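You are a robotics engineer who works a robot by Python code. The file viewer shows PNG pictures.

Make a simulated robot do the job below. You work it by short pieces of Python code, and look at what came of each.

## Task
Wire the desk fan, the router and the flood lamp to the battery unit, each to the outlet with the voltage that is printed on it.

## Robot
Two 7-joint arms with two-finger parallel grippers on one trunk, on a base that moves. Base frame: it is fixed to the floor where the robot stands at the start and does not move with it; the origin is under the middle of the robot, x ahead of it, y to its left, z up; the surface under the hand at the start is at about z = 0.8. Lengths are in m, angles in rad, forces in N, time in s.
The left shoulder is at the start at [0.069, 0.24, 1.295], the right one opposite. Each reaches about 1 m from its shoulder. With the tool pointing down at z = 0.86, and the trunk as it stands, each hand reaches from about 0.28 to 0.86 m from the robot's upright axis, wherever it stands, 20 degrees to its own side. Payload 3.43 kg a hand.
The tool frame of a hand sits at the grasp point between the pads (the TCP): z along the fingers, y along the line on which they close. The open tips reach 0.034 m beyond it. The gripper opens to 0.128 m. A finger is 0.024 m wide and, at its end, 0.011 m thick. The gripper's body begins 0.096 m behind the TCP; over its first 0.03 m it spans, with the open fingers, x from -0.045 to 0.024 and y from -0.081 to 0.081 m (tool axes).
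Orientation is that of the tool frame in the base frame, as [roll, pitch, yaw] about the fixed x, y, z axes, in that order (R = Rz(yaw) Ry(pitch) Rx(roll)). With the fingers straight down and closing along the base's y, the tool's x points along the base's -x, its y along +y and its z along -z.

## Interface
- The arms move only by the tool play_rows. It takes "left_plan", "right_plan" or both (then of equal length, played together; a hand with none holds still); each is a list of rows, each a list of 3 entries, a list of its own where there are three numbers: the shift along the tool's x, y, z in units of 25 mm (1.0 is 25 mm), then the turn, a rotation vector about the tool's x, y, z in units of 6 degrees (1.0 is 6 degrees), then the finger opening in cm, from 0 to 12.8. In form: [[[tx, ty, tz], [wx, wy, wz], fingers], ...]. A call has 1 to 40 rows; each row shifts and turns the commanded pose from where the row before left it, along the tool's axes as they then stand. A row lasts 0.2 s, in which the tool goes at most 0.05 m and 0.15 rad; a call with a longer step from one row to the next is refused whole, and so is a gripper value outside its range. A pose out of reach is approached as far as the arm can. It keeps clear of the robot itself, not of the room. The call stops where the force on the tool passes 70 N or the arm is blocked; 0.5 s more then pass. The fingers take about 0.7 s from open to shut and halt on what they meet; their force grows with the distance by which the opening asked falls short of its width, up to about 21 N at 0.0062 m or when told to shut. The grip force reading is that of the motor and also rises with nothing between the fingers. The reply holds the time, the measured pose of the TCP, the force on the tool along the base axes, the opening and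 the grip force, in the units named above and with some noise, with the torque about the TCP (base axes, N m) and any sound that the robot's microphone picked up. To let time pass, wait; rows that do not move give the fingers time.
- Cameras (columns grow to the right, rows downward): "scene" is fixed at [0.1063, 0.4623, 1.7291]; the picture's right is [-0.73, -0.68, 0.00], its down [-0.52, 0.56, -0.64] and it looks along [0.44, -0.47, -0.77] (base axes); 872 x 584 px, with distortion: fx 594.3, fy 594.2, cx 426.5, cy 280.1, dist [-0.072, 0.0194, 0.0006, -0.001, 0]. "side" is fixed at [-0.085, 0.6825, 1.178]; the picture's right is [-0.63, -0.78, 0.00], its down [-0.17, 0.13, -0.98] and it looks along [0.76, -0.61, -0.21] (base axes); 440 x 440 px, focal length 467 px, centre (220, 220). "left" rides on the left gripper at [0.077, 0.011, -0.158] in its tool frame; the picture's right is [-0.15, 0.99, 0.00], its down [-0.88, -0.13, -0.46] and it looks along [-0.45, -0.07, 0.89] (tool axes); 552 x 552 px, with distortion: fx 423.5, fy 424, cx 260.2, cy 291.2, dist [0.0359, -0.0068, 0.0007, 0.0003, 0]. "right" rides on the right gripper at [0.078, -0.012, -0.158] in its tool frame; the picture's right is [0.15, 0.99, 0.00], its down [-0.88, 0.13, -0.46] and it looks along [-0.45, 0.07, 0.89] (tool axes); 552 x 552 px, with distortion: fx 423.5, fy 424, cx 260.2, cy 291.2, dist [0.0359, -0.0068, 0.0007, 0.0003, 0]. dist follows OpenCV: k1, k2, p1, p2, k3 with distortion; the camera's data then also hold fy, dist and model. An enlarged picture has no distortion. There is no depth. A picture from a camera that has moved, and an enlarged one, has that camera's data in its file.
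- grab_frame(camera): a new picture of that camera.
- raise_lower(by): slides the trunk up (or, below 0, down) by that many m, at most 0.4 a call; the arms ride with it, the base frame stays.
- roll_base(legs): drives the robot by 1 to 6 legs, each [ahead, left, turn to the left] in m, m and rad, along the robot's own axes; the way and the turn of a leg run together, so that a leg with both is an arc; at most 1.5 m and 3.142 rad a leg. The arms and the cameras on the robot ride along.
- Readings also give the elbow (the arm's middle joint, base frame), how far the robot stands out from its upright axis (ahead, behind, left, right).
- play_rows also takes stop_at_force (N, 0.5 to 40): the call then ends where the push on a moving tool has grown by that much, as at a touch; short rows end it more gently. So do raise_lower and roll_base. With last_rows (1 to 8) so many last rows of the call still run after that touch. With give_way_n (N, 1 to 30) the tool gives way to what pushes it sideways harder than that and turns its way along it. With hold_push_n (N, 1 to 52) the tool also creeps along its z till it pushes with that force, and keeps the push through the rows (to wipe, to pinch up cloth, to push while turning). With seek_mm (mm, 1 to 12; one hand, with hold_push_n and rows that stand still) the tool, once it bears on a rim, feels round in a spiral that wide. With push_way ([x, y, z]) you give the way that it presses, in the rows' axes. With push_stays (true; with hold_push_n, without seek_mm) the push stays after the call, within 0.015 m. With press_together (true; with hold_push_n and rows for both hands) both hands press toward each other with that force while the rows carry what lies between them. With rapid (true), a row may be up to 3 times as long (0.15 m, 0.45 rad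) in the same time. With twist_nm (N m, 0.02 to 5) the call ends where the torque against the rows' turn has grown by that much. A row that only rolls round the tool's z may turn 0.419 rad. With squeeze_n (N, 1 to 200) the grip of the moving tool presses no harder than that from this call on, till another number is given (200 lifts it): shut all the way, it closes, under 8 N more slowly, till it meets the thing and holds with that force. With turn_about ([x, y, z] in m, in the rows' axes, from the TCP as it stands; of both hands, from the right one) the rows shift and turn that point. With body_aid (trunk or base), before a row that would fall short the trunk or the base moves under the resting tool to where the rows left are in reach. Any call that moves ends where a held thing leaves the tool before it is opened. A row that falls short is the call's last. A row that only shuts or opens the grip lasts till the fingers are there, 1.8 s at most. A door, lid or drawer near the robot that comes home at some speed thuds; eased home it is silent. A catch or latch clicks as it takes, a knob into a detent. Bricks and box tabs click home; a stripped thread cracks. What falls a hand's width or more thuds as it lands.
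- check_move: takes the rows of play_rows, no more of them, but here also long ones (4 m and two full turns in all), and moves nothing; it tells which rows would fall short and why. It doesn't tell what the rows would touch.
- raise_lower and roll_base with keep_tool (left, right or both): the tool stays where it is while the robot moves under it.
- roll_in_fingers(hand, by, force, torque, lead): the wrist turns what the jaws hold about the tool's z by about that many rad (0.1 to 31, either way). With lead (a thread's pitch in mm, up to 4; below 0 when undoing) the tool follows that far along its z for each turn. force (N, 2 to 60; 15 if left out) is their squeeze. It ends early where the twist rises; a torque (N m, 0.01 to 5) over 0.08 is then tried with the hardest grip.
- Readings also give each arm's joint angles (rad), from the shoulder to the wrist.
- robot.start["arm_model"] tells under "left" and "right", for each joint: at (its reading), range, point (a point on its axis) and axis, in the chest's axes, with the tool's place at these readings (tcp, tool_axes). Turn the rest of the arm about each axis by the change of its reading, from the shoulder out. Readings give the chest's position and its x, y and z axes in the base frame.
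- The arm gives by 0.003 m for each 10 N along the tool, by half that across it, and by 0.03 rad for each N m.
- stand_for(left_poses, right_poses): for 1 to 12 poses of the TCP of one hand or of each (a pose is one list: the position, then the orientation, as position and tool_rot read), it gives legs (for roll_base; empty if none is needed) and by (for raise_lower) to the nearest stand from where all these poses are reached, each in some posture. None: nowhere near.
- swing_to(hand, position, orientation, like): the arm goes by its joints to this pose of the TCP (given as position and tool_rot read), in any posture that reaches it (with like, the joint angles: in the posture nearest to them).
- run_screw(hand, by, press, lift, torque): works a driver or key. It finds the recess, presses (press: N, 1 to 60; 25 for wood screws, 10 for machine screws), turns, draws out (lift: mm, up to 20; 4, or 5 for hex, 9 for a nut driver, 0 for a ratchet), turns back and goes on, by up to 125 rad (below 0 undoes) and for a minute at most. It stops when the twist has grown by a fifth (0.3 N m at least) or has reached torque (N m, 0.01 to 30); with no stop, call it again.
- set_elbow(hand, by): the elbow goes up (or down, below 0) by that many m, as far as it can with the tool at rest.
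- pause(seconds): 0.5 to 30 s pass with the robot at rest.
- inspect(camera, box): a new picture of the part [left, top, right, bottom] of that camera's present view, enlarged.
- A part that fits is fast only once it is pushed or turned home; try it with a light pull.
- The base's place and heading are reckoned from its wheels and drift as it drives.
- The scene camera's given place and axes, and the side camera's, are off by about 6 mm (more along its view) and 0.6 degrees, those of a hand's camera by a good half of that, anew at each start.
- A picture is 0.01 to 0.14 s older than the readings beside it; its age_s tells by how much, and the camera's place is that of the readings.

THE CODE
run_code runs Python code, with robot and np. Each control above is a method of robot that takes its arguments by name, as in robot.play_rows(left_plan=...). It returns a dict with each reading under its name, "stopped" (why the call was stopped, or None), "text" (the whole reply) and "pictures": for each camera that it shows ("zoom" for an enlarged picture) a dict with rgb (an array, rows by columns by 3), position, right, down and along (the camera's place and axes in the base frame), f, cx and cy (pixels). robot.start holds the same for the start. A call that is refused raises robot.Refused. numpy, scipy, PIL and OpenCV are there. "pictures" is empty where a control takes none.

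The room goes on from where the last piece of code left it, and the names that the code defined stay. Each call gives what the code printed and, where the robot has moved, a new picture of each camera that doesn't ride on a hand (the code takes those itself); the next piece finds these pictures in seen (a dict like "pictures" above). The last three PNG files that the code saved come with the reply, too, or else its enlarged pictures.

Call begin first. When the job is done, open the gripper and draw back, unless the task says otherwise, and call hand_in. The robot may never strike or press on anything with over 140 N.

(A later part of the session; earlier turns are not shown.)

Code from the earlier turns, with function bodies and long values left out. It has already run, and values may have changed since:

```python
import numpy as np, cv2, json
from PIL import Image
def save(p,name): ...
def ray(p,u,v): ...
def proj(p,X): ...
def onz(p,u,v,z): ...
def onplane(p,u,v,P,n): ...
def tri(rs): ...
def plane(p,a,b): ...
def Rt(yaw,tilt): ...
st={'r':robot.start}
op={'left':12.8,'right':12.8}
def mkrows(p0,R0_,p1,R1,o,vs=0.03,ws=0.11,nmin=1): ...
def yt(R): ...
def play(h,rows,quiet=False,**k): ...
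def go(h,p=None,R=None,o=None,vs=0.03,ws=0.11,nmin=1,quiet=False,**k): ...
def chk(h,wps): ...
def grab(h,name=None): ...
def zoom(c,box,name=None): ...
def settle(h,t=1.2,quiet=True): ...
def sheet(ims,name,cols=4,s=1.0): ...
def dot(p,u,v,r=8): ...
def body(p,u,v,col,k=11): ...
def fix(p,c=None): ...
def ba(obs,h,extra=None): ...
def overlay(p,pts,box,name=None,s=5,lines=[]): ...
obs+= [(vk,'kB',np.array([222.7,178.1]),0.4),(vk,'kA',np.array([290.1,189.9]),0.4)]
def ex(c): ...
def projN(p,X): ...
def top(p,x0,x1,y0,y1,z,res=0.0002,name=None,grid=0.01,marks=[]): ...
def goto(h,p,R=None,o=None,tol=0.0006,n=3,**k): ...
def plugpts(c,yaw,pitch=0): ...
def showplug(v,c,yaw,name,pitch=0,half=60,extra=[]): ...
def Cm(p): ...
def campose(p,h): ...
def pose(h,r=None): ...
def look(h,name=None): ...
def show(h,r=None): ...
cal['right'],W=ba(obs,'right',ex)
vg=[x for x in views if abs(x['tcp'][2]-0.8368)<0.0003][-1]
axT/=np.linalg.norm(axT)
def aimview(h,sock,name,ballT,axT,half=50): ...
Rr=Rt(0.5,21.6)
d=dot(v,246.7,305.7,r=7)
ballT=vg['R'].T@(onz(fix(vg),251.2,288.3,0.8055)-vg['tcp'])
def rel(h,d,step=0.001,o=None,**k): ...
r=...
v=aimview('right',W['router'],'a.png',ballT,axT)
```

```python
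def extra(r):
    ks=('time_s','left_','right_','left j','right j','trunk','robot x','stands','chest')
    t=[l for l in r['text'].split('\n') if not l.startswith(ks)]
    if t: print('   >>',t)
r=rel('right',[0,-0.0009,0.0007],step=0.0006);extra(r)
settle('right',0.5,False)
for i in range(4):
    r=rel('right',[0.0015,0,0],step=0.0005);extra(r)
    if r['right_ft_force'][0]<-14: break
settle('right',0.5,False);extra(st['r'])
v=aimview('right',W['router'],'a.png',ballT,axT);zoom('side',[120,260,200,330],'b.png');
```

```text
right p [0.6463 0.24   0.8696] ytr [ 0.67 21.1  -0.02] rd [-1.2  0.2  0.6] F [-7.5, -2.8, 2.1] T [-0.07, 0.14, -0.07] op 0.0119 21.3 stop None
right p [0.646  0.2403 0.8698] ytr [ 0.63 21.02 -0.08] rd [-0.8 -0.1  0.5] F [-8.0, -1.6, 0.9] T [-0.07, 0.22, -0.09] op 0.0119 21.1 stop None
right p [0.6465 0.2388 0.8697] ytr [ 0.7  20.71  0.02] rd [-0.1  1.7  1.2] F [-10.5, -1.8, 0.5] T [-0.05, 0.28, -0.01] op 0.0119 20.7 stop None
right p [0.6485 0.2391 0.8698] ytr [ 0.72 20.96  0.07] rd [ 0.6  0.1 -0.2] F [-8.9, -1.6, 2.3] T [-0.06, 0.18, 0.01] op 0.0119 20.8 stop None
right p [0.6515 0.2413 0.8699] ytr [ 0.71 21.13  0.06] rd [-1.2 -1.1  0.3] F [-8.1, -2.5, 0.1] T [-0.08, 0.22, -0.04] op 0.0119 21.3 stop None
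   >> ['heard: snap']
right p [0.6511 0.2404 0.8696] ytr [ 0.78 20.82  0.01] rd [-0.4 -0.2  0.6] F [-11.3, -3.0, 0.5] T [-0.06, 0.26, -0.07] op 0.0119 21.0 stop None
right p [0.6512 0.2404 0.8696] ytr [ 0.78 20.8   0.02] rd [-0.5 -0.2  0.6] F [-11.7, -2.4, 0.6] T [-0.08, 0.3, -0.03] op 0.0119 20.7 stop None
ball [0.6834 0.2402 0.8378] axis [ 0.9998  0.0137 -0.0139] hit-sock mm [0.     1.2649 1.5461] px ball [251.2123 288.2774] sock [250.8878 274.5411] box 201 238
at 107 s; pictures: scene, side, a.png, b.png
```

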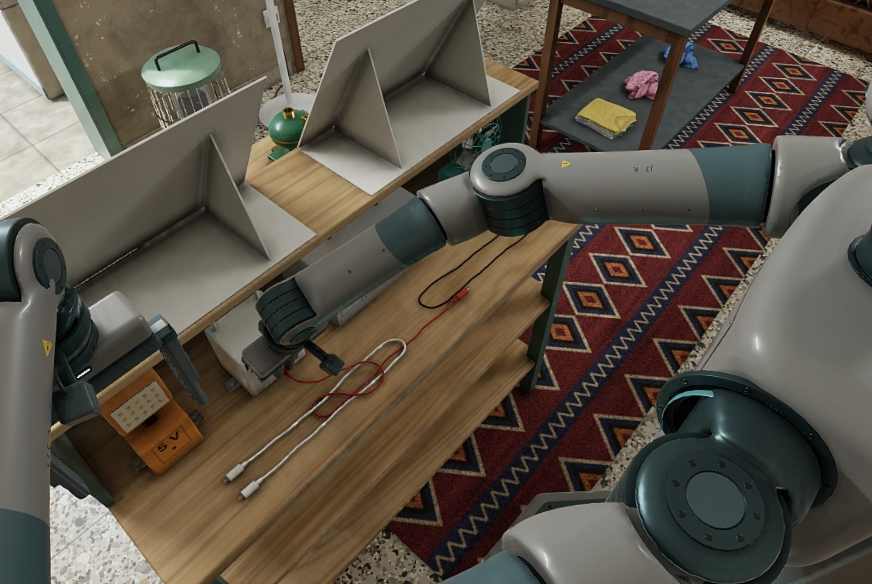

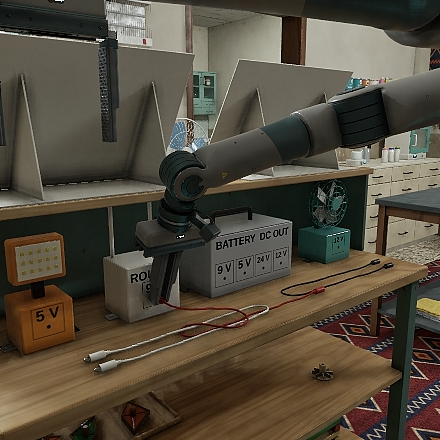

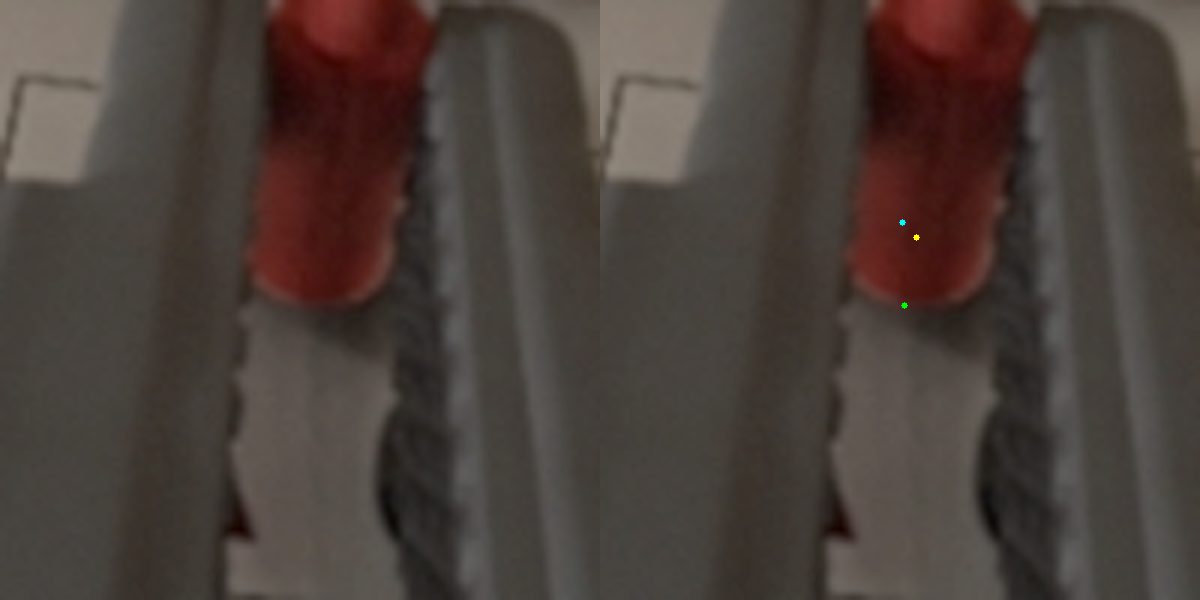

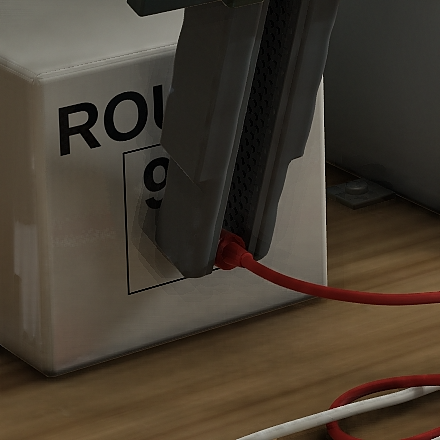

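```python
r=rel('right',[0.0015,0,0],step=0.0005);extra(r)
for i in range(10):
    r=rel('right',[-0.0012,0,0],step=0.0004,quiet=True);extra(r);settle('right',0.5,False)
    if st['r']['right_ft_force'][0]>1.3: break
v=aimview('right',W['router'],'a.png',ballT,axT)
```

```text
right p [0.6512 0.2404 0.8696] ytr [ 0.72 20.75 -0.04] rd [-0.4 -0.1  0.7] F [-15.7, -4.4, 2.9] T [-0.12, 0.27, -0.1] op 0.0119 21.1 stop None
right p [0.6512 0.2405 0.8695] ytr [ 0.77 20.77  0.01] rd [-0.4 -0.3  0.8] F [-11.2, -2.9, 0.2] T [-0.09, 0.28, -0.09] op 0.0119 21.4 stop None
right p [0.6512 0.2404 0.8695] ytr [ 0.78 20.77  0.02] rd [-0.4 -0.2  0.7] F [-12.4, -3.3, 1.0] T [-0.1, 0.27, -0.05] op 0.0119 20.9 stop None
right p [0.6511 0.2392 0.8702] ytr [ 0.71 21.04  0.1 ] rd [-0.5  1.  -0.1] F [-8.8, -2.7, 2.5] T [-0.06, 0.18, -0.07] op 0.0119 20.9 stop None
right p [0.6499 0.2404 0.8684] ytr [ 0.76 21.23  0.15] rd [ 0.6 -0.3  1.6] F [-7.0, -1.6, 2.3] T [-0.07, 0.1, -0.02] op 0.0119 21.0 stop None
right p [0.6498 0.2403 0.8684] ytr [ 0.78 21.3   0.19] rd [ 0.7 -0.2  1.6] F [-3.7, 0.0, 0.1] T [0.02, 0.03, 0.03] op 0.0119 20.9 stop None
right p [0.651  0.2406 0.8699] ytr [ 0.91 21.53  0.2 ] rd [-0.6 -0.6  0. ] F [-0.7, 3.3, -1.6] T [0.04, 0.05, 0.09] op 0.0119 21.1 stop None
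right p [0.6497 0.2377 0.869 ] ytr [ 0.75 21.61  0.12] rd [0.6 2.3 0.8] F [0.8, 1.1, 2.2] T [0.05, -0.13, 0.05] op 0.0119 21.4 stop None
right p [0.6511 0.239  0.8689] ytr [ 0.73 22.    0.12] rd [-0.8  0.2 -0.6] F [3.9, 1.4, 2.5] T [0.06, -0.15, 0.07] op 0.0119 20.7 stop None
ball [0.684  0.2388 0.8379] axis [0.9999 0.0127 0.0072] hit-sock mm [ 0.     -0.0795  1.3956] px ball [251.227  288.3109] sock [253.6577 274.342 ] box 201 238
at 117 s; pictures: scene, side, a.png
```

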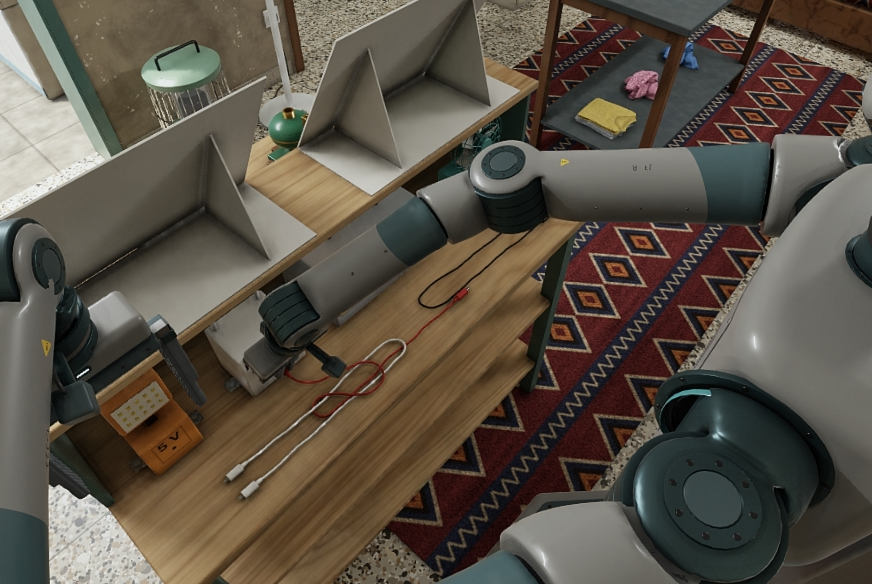

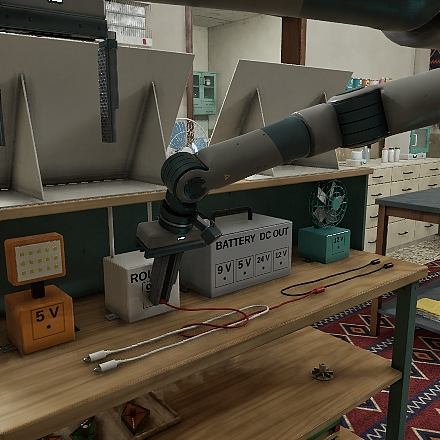

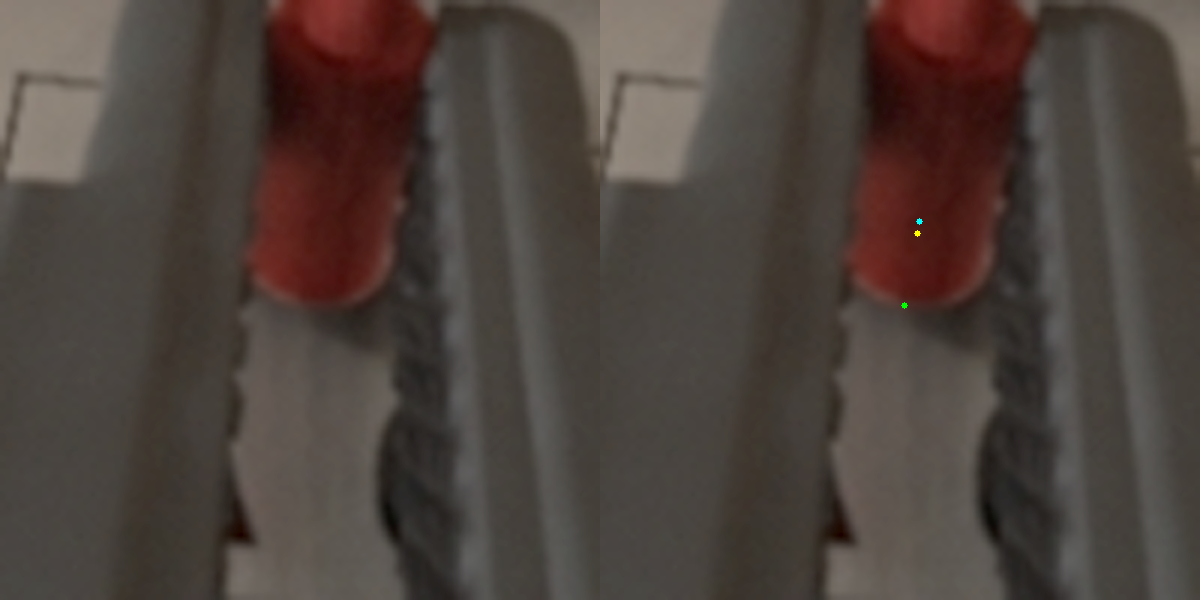

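```python
r=rel('right',[0.0025,0,0],step=0.0005);extra(r)
r=play('right',[[[0,0,0],[0,0,0],2.4]]);extra(r)
r=rel('right',[-0.010,0,0.03],step=0.005);extra(r)
go('right',(0.59,0.20,0.92),Rt(0,22),o=6);settle('right',0.8)
v=look('right','a.png');zoom('side',[120,260,200,330],'b.png');zoom('scene',[220,300,420,450],'c.png');
```

```text
right p [0.6513 0.2412 0.8684] ytr [ 0.89 21.69  0.07] rd [-0.9 -2.  -0. ] F [0.4, 1.2, 2.7] T [0.01, -0.1, 0.03] op 0.0119 21.0 stop None
right p [0.6506 0.2381 0.8676] ytr [ 0.85 21.81  0.1 ] rd [0.1 0.7 0.6] F [0.1, -0.4, -0.1] T [0.02, -0.02, 0.03] op 0.0236 0.1 stop None
right p [0.6414 0.2369 0.8978] ytr [ 0.77 21.76  0.05] rd [ 0.   1.9 -0.3] F [-0.7, -0.7, -0.1] T [0.0, 0.01, -0.01] op 0.0236 0.0 stop None
right p [0.5892 0.2003 0.9182] ytr [-0.17 22.02  0.3 ] rd [0.1 1.5 2.2] F [-0.6, -0.6, 0.2] T [0.03, -0.02, -0.01] op 0.0596 0.0 stop None
at 123 s; pictures: scene, side, a.png, b.png, c.png
```

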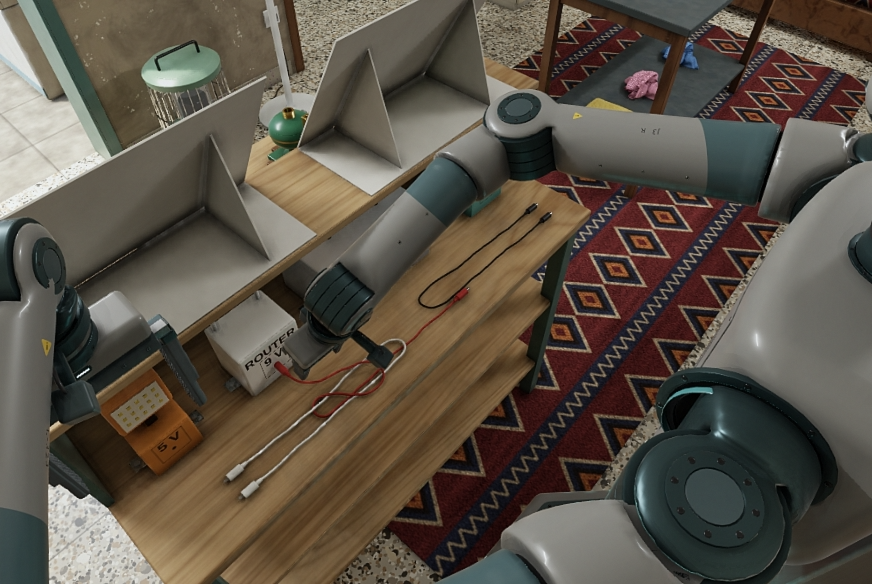

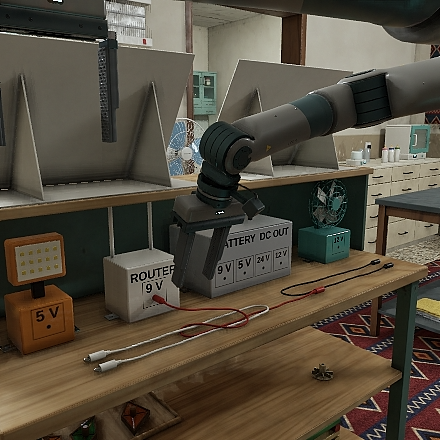

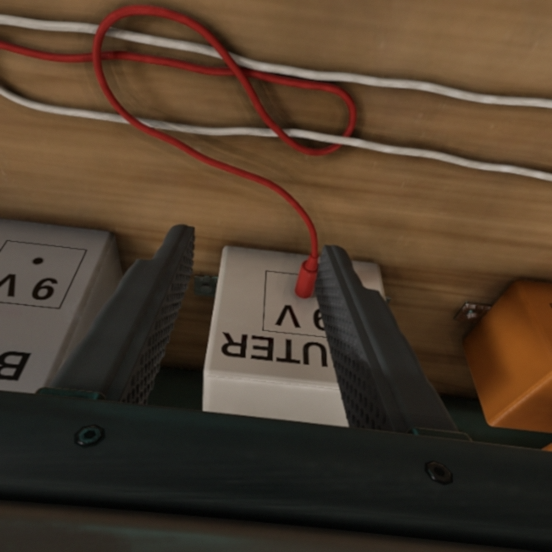

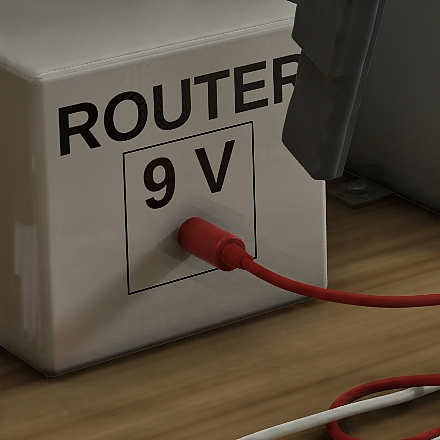

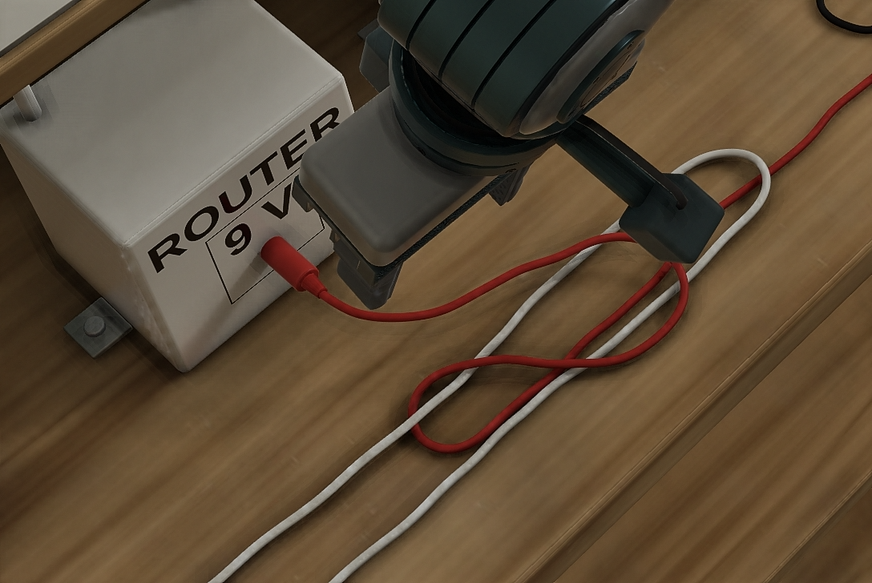

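```python
go('right',(0.57,0.0,0.93),Rt(-45,15),o=1.8)
cB=np.array([0.5555,-0.1187,0.8055])
goto('right',(0.556,-0.112,0.865),Rt(-91,6),n=1)
v=look('right','a.png'); showplug(v,cB,-91,'b.png')
```

```text
right p [ 0.5739 -0.0007  0.9327] ytr [-44.77  14.97   0.02] rd [-1.5 -0.8  1.1] F [0.5, -0.3, -0.3] T [-0.01, 0.0, 0.0] op 0.0185 0.1 stop None
right p [ 0.5553 -0.112   0.8654] ytr [-90.9    5.82  -0.06] rd [-0.2  0.4 -1.1] F [0.8, 0.6, -0.3] T [0.02, -0.03, 0.02] op 0.0185 0.0 stop None
box [198, 182, 318, 302]
at 130 s; pictures: scene, side, a.png, b.png
```

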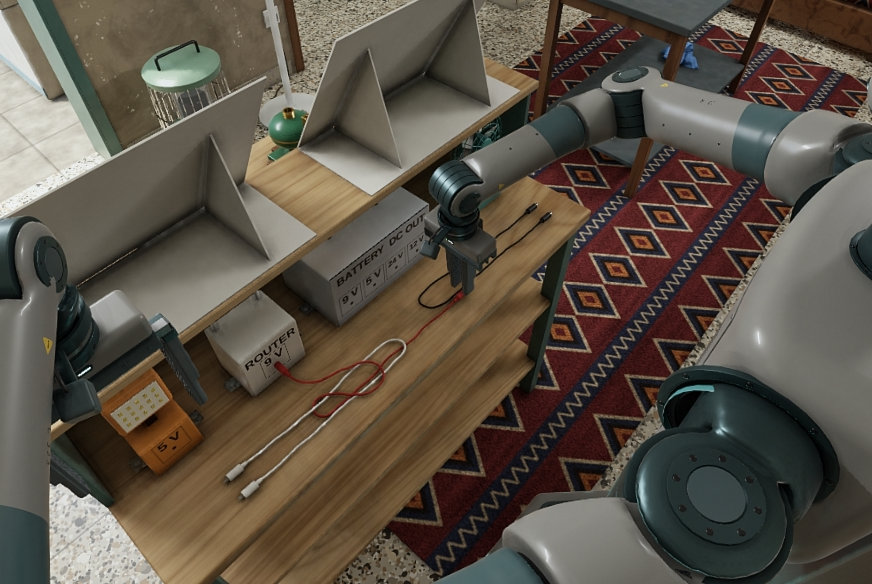

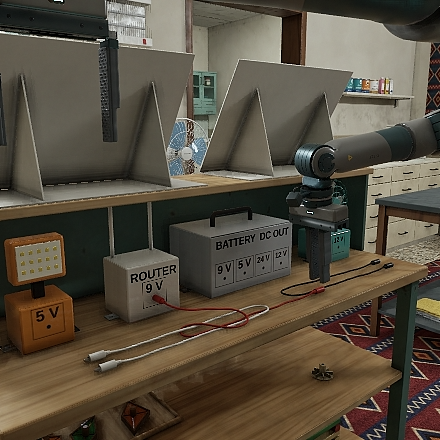

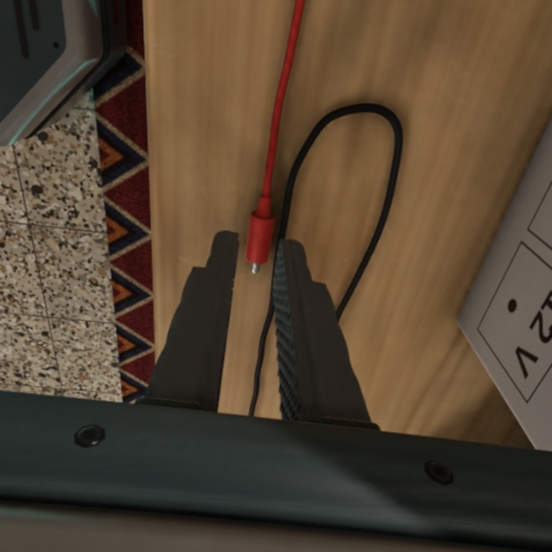

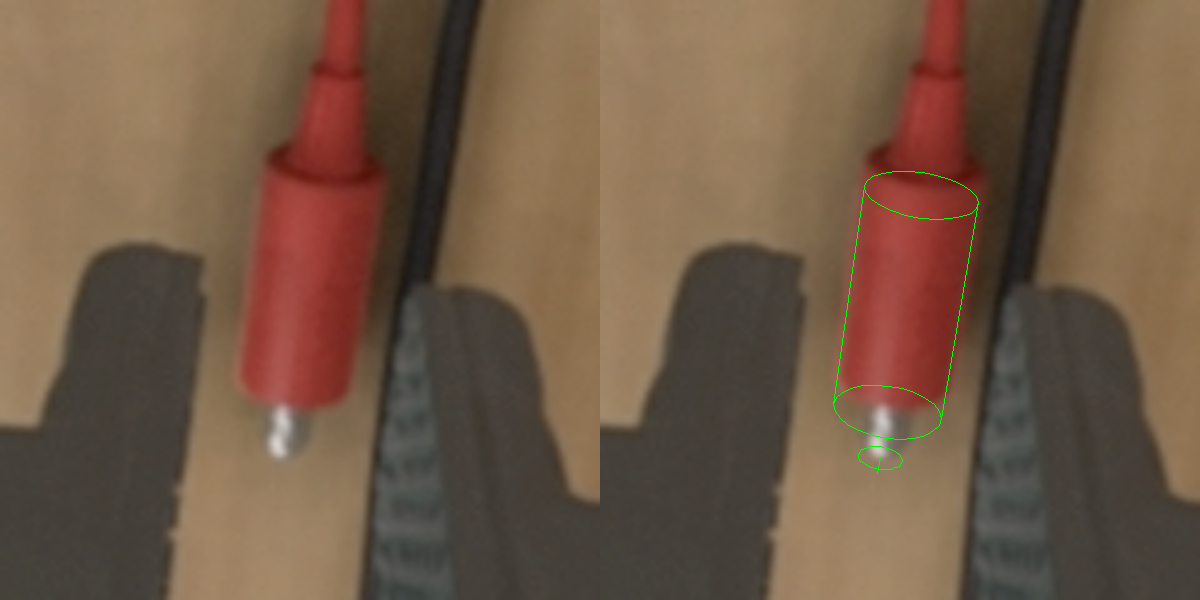

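```python
go('right',(0.5555,-0.111,0.848),Rt(-91,6),vs=0.004,stop_at_force=3)
r=go('right',(0.5555,-0.111,0.836),Rt(-91,6),vs=0.0008,stop_at_force=2.5)
settle('right',0.6,False)
v=look('right'); showplug(v,cB+[0,0.003,0],-91,'a.png')
```

```text
right p [ 0.5554 -0.1118  0.8465] ytr [-90.9    5.97  -0.12] rd [-0.2  0.3  0.4] F [0.3, -0.1, -0.5] T [0.03, -0.02, -0.03] op 0.0185 0.0 stop None
right p [ 0.5554 -0.1114  0.8386] ytr [-90.86   6.03  -0.17] rd [0.4 1.2 0.4] F [0.4, 0.2, 0.4] T [-0.01, 0.01, -0.02] op 0.0187 0.0 stop stopped in row 14 (right hand): the force on the tool changed by as much as was asked; the commanded pose now lies on the row's line, as far along as the tool got
right p [ 0.5556 -0.1115  0.8386] ytr [-90.86   6.02  -0.17] rd [0.4 1.2 0.4] F [0.1, 0.0, 0.4] T [-0.01, -0.02, -0.02] op 0.0187 0.0 stop None
box [197, 202, 317, 322]
at 136 s; pictures: scene, side, a.png
```

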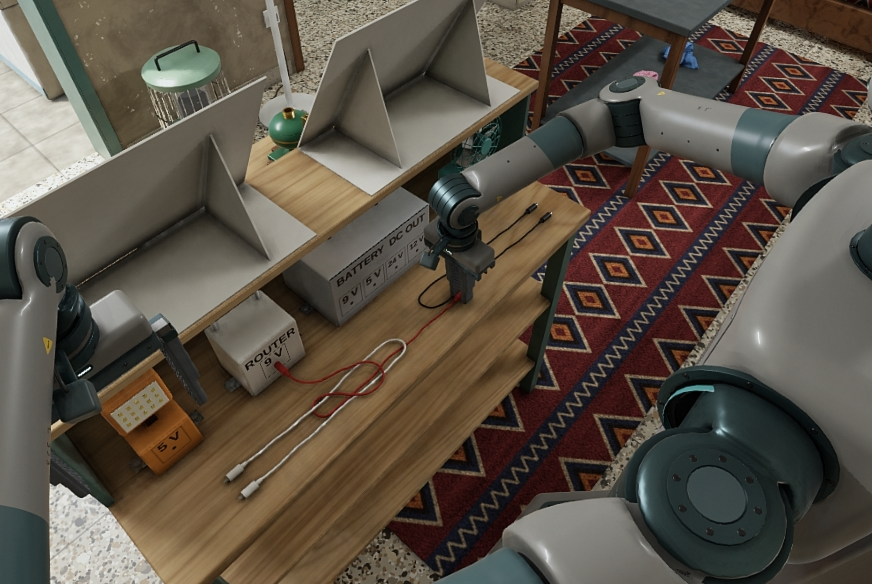

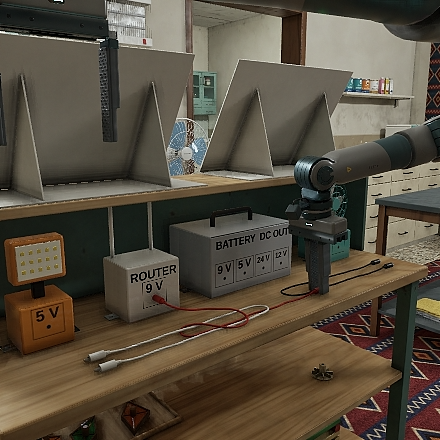

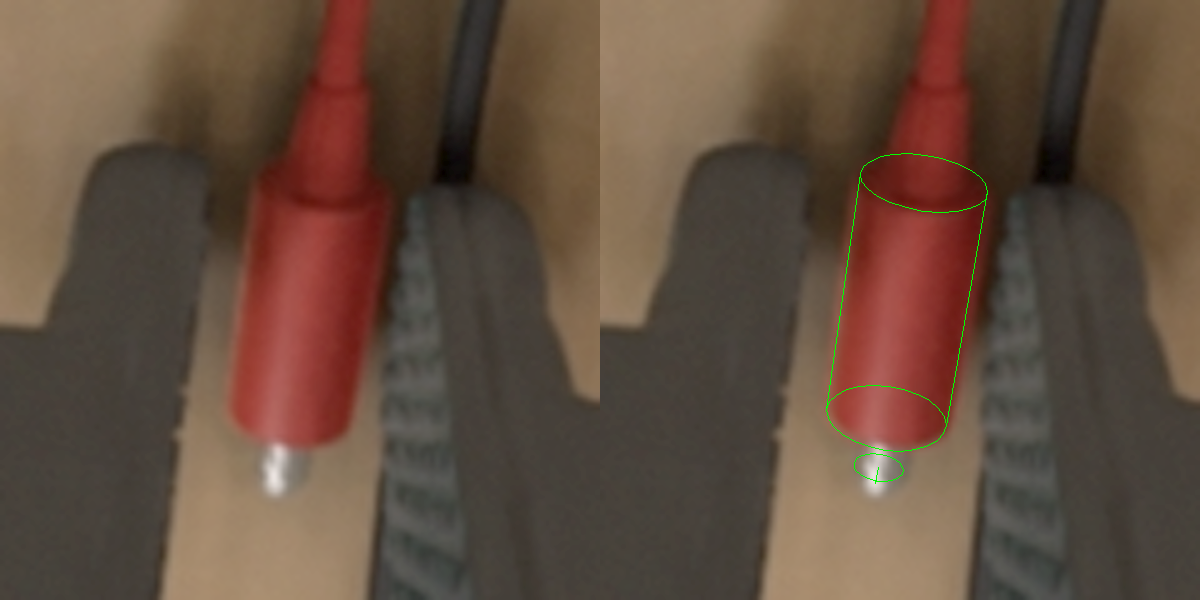

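```python
r=play('right',[[[0,0,0],[0,0,0],1.4]]);r=play('right',[[[0,0,0],[0,0,0],1.0]]);settle('right',0.5,False)
r=rel('right',[0,0.003,0.02],step=0.003);settle('right',0.5,False)
v=look('right','a.png'); zoom('side',[270,240,370,320],'b.png');
```

```text
right p [ 0.5554 -0.111   0.8387] ytr [-90.87   6.02  -0.11] rd [0.4 1.2 0.5] F [0.2, -1.1, -0.5] T [-0.01, -0.02, 0.01] op 0.0146 0.1 stop None
right p [ 0.5543 -0.111   0.8381] ytr [-90.92   5.93   0.06] rd [1.  1.1 0.9] F [-0.8, 0.5, 1.0] T [0.03, -0.04, -0.01] op 0.0123 7.2 stop None
right p [ 0.5544 -0.1112  0.8381] ytr [-90.93   5.89   0.03] rd [1.  1.1 0.9] F [0.5, 1.5, 0.8] T [0.05, 0.0, -0.02] op 0.0123 7.3 stop None
right p [ 0.5552 -0.1074  0.8593] ytr [-90.93   6.01   0.03] rd [ 1.   0.7 -0.4] F [0.1, 0.5, -0.5] T [0.03, -0.04, -0.01] op 0.0123 7.2 stop None
right p [ 0.5552 -0.1073  0.8594] ytr [-90.92   6.01   0.01] rd [ 1.1  0.6 -0.3] F [-0.5, -0.4, 0.0] T [0.04, 0.0, -0.01] op 0.0123 7.1 stop None
at 140 s; pictures: scene, side, a.png, b.png
```

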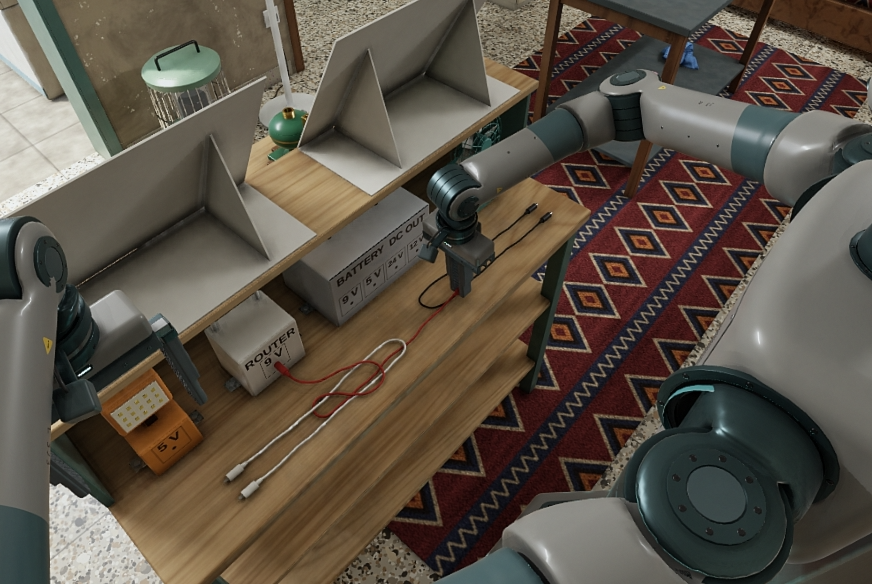

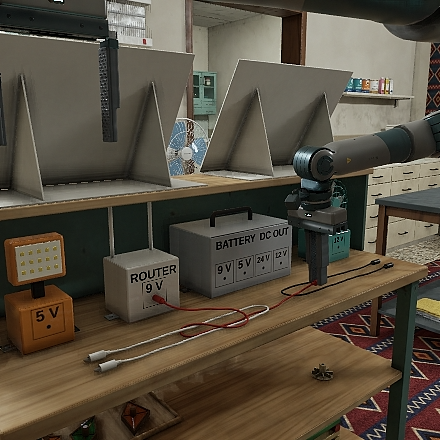

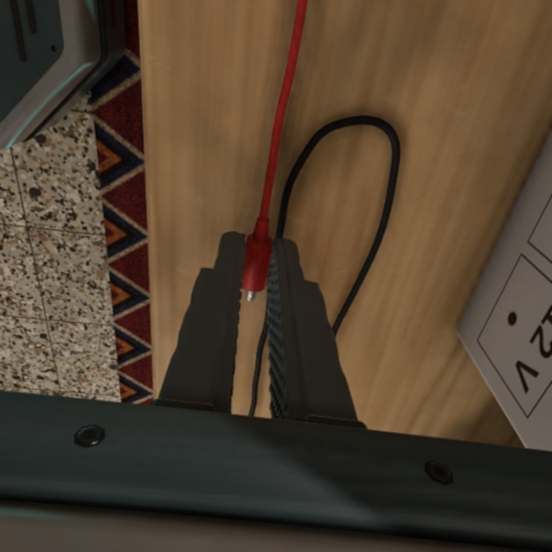

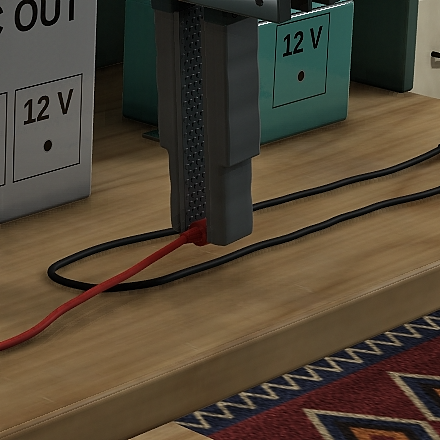

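```python
go('right',(0.585,-0.06,0.865),Rt(-55,6),vs=0.01,ws=0.07)
go('right',(0.612,-0.005,0.86),Rt(-20,6),vs=0.01,ws=0.07)
r=go('right',(0.612,-0.005,0.836),Rt(-20,6),vs=0.0015,stop_at_force=2.5)
settle('right',0.5,False)
v=look('right','a.png'); zoom('scene',[320,250,500,400],'b.png');
```

```text
right p [ 0.5856 -0.0612  0.863 ] ytr [-55.41   6.49  -0.19] rd [-0.9  1.7  0.6] F [-0.5, -1.1, -0.5] T [-0.01, 0.0, 0.04] op 0.0123 7.0 stop None
right p [ 0.6117 -0.0044  0.8609] ytr [-19.88   5.95   0.25] rd [-0.2 -0.3  0.7] F [0.2, -0.3, 0.1] T [0.03, 0.0, -0.01] op 0.0123 7.4 stop None
right p [ 0.6129 -0.0043  0.8386] ytr [-19.73   5.88   0.18] rd [-1.2  0.1  0.4] F [0.7, -0.3, 0.1] T [0.01, -0.02, 0.02] op 0.0123 7.0 stop stopped in row 17 (right hand): the force on the tool changed by as much as was asked; the commanded pose now lies on the row's line, as far along as the tool got
right p [ 0.6126 -0.0041  0.8389] ytr [-19.72   5.89  -0.13] rd [-1.5  0.7  0.8] F [-0.1, -0.8, -0.2] T [0.0, -0.03, -0.02] op 0.0123 7.4 stop None
at 149 s; pictures: scene, side, a.png, b.png
```

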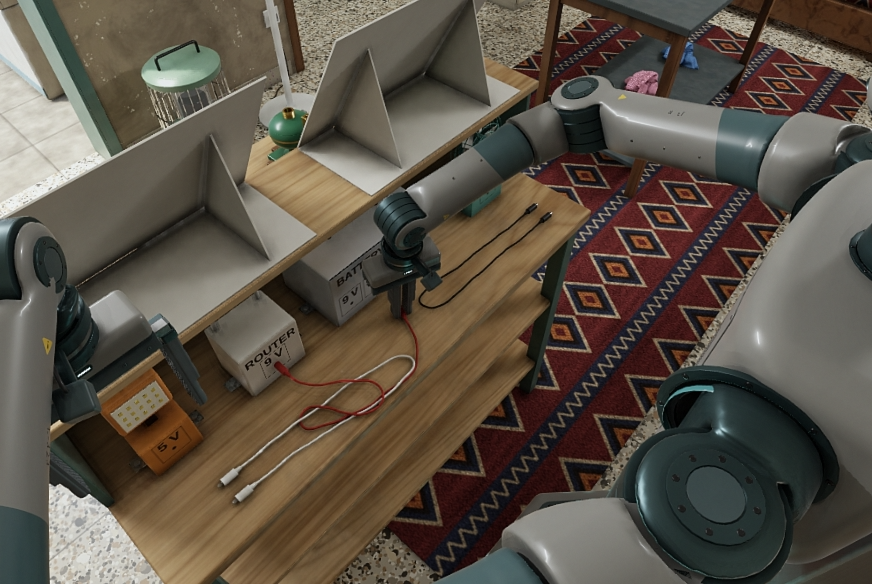

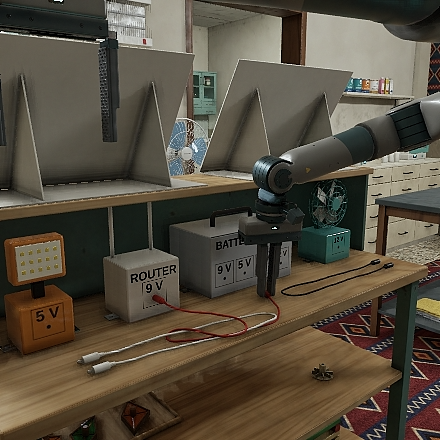

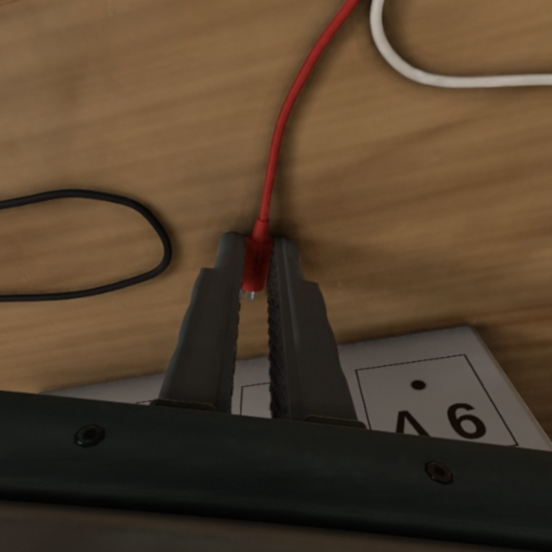

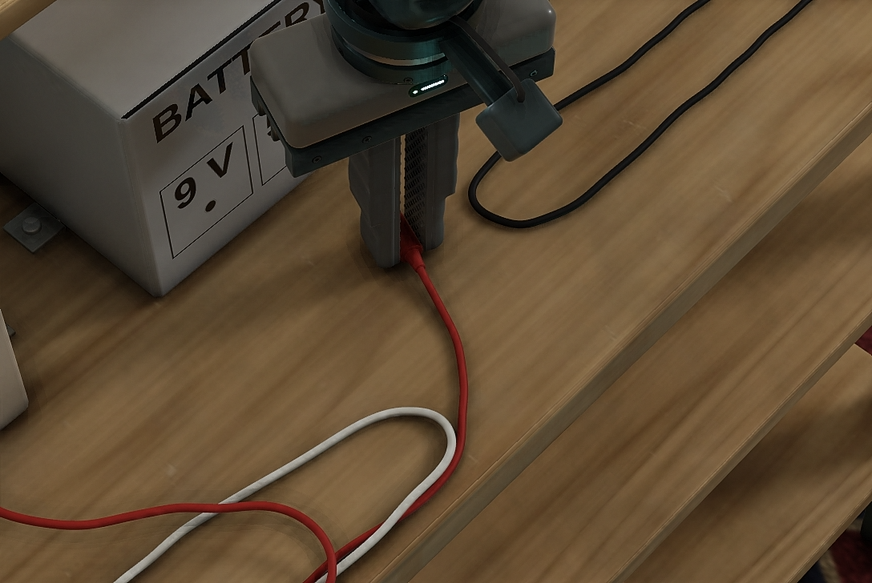

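```python
rel('right',[0,0,0.003],step=0.0015);rel('right',[0.012,0.0,0],step=0.003);rel('right',[0,0,-0.003],step=0.001,stop_at_force=2.5)
play('right',[[[0,0,0],[0,0,0],1.6]]);play('right',[[[0,0,0],[0,0,0],2.2]]);settle('right',0.5)
rel('right',[-0.01,0,0.05],step=0.008);settle('right',0.5)
v=look('right','a.png')
go('right',(0.58,-0.2,0.91),Rt(-60,22))
cK=np.array([0.6011,-0.4074,0.8055])
goto('right',(0.600,-0.391,0.865),Rt(-92.5,22),o=2.4,n=1)
v=look('right','b.png'); showplug(v,cK,-92.5,'c.png')
```

```text
right p [ 0.611  -0.0032  0.8396] ytr [-19.72   5.73  -0.15] rd [ 0.4 -1.3  1.8] F [0.2, -0.2, -0.1] T [0.0, 0.04, 0.01] op 0.0123 6.9 stop None
right p [ 0.6236 -0.0035  0.8405] ytr [-19.81   5.75  -0.3 ] rd [-0.2 -0.1  0.4] F [0.2, 1.0, 0.4] T [-0.03, 0.0, -0.02] op 0.0123 7.4 stop None
right p [ 0.6237 -0.0035  0.8384] ytr [-19.81   5.69  -0.1 ] rd [-0.3  0.4  0.8] F [-0.2, 1.1, 1.9] T [0.06, 0.02, 0.0] op 0.0123 7.2 stop None
right p [ 0.6242 -0.005   0.8368] ytr [-19.8    5.84  -0.08] rd [1.  1.6 0. ] F [-0.3, 0.0, 0.0] T [-0.01, -0.01, 0.01] op 0.0164 0.1 stop None
right p [ 0.6238 -0.0055  0.8392] ytr [-19.84   5.85  -0.12] rd [-0.   1.7 -1.1] F [0.1, 0.0, 0.2] T [0.01, 0.03, 0.0] op 0.0224 0.0 stop None
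right p [ 0.6143 -0.0029  0.889 ] ytr [-19.7    5.82  -0.02] rd [-0.4 -0.4 -0.2] F [-0.8, -0.2, -0.3] T [0.0, 0.04, 0.0] op 0.0224 0.1 stop None
right p [ 0.5782 -0.2006  0.9098] ytr [-60.31  21.73  -0.01] rd [-0.2  0.4  0.5] F [0.3, 0.7, 0.1] T [0.03, 0.01, 0.01] op 0.0224 0.1 stop None
right p [ 0.6003 -0.3909  0.8648] ytr [-92.47  21.96   0.24] rd [-0.8  1.   0.5] F [0.7, 0.3, -0.4] T [0.0, 0.01, 0.02] op 0.0244 0.1 stop None
box [201, 169, 321, 289]
at 164 s; pictures: scene, side, a.png, b.png, c.png
```

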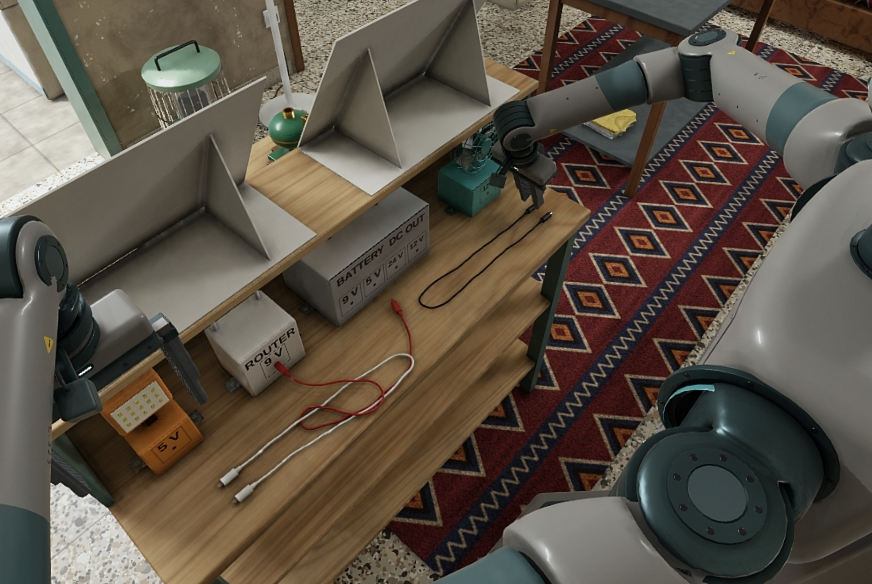

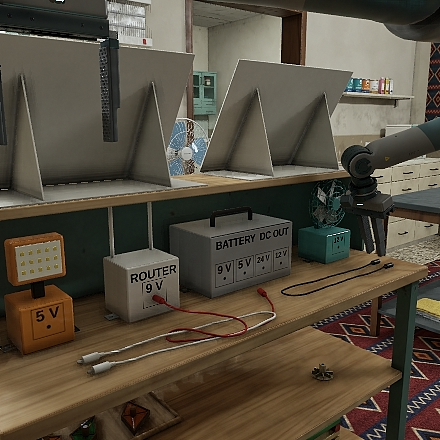

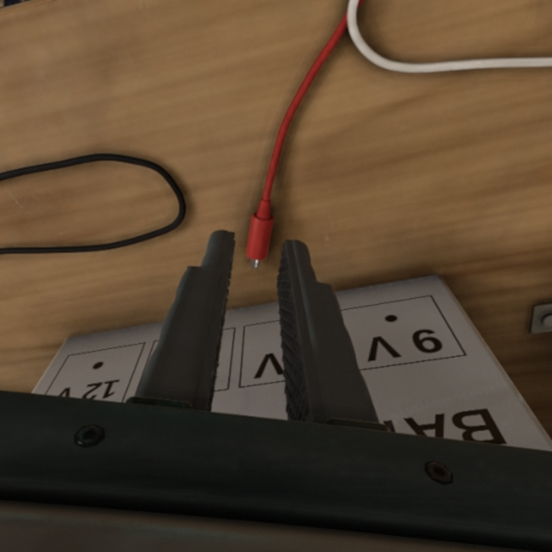

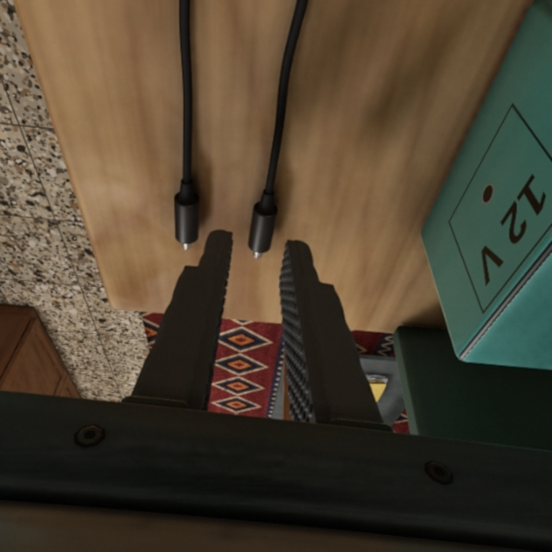

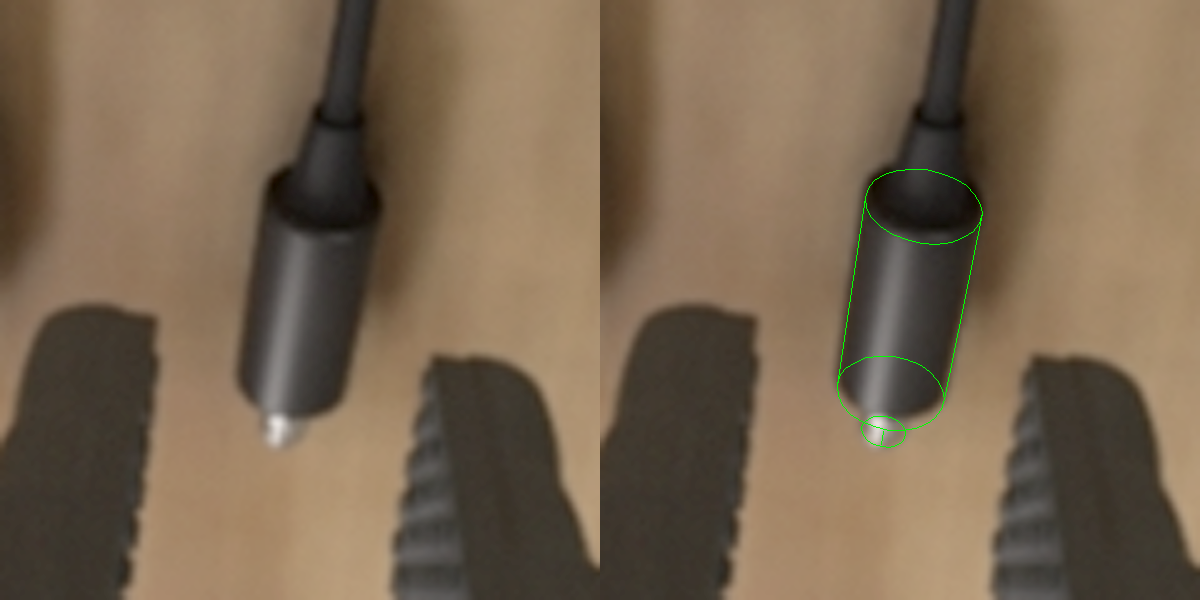

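```python
def pick(h,c,yaw,tilt=22,fwd=0.0145,o=2.4,name='a.png'):
    f=np.array([np.cos(np.radians(yaw)),np.sin(np.radians(yaw)),0]); P=np.array(c)-fwd*f; R=Rt(yaw,tilt)
    go(h,(P[0],P[1],0.846),R,o=o,vs=0.004,stop_at_force=4)
    if st['r']['stopped']: return None
    settle(h,0.5)
    r=go(h,(P[0],P[1],0.830),R,vs=0.001,stop_at_force=2.5)
    settle(h,0.5,False)
    v=look(h); showplug(v,np.array(c),yaw,name); return v
def grip(h,name='b.png'):
    play(h,[[[0,0,0],[0,0,0],1.5]],quiet=True);play(h,[[[0,0,0],[0,0,0],0.0]]);settle(h,0.5,False)
    vg=look(h); overlay(vg,[],(200,215,320,315),name,s=8); return vg
v=pick('right',(0.6011,-0.4064,0.8055),-92.5)
```

```text
right p [ 0.6008 -0.389   0.8437] ytr [-92.53  21.99  -0.4 ] rd [-0.5 -1.2 -0.2] F [-0.2, 0.9, -0.3] T [-0.03, 0.0, -0.01] op 0.0244 0.1 stop None
right p [ 0.6022 -0.3918  0.8349] ytr [-92.58  22.34   0.08] rd [-1.5 -0.1  0.6] F [-0.1, 0.3, 0.4] T [0.02, 0.01, -0.03] op 0.0244 0.0 stop stopped in row 11 (right hand): the force on the tool changed by as much as was asked; the commanded pose now lies on the row's line, as far along as the tool got
right p [ 0.6021 -0.3918  0.8349] ytr [-92.57  22.32   0.08] rd [-1.4 -0.1  0.6] F [0.1, -1.5, 0.5] T [0.0, -0.02, -0.02] op 0.0244 0.0 stop None
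box [195, 205, 315, 325]
at 169 s; pictures: scene, side, a.png
```

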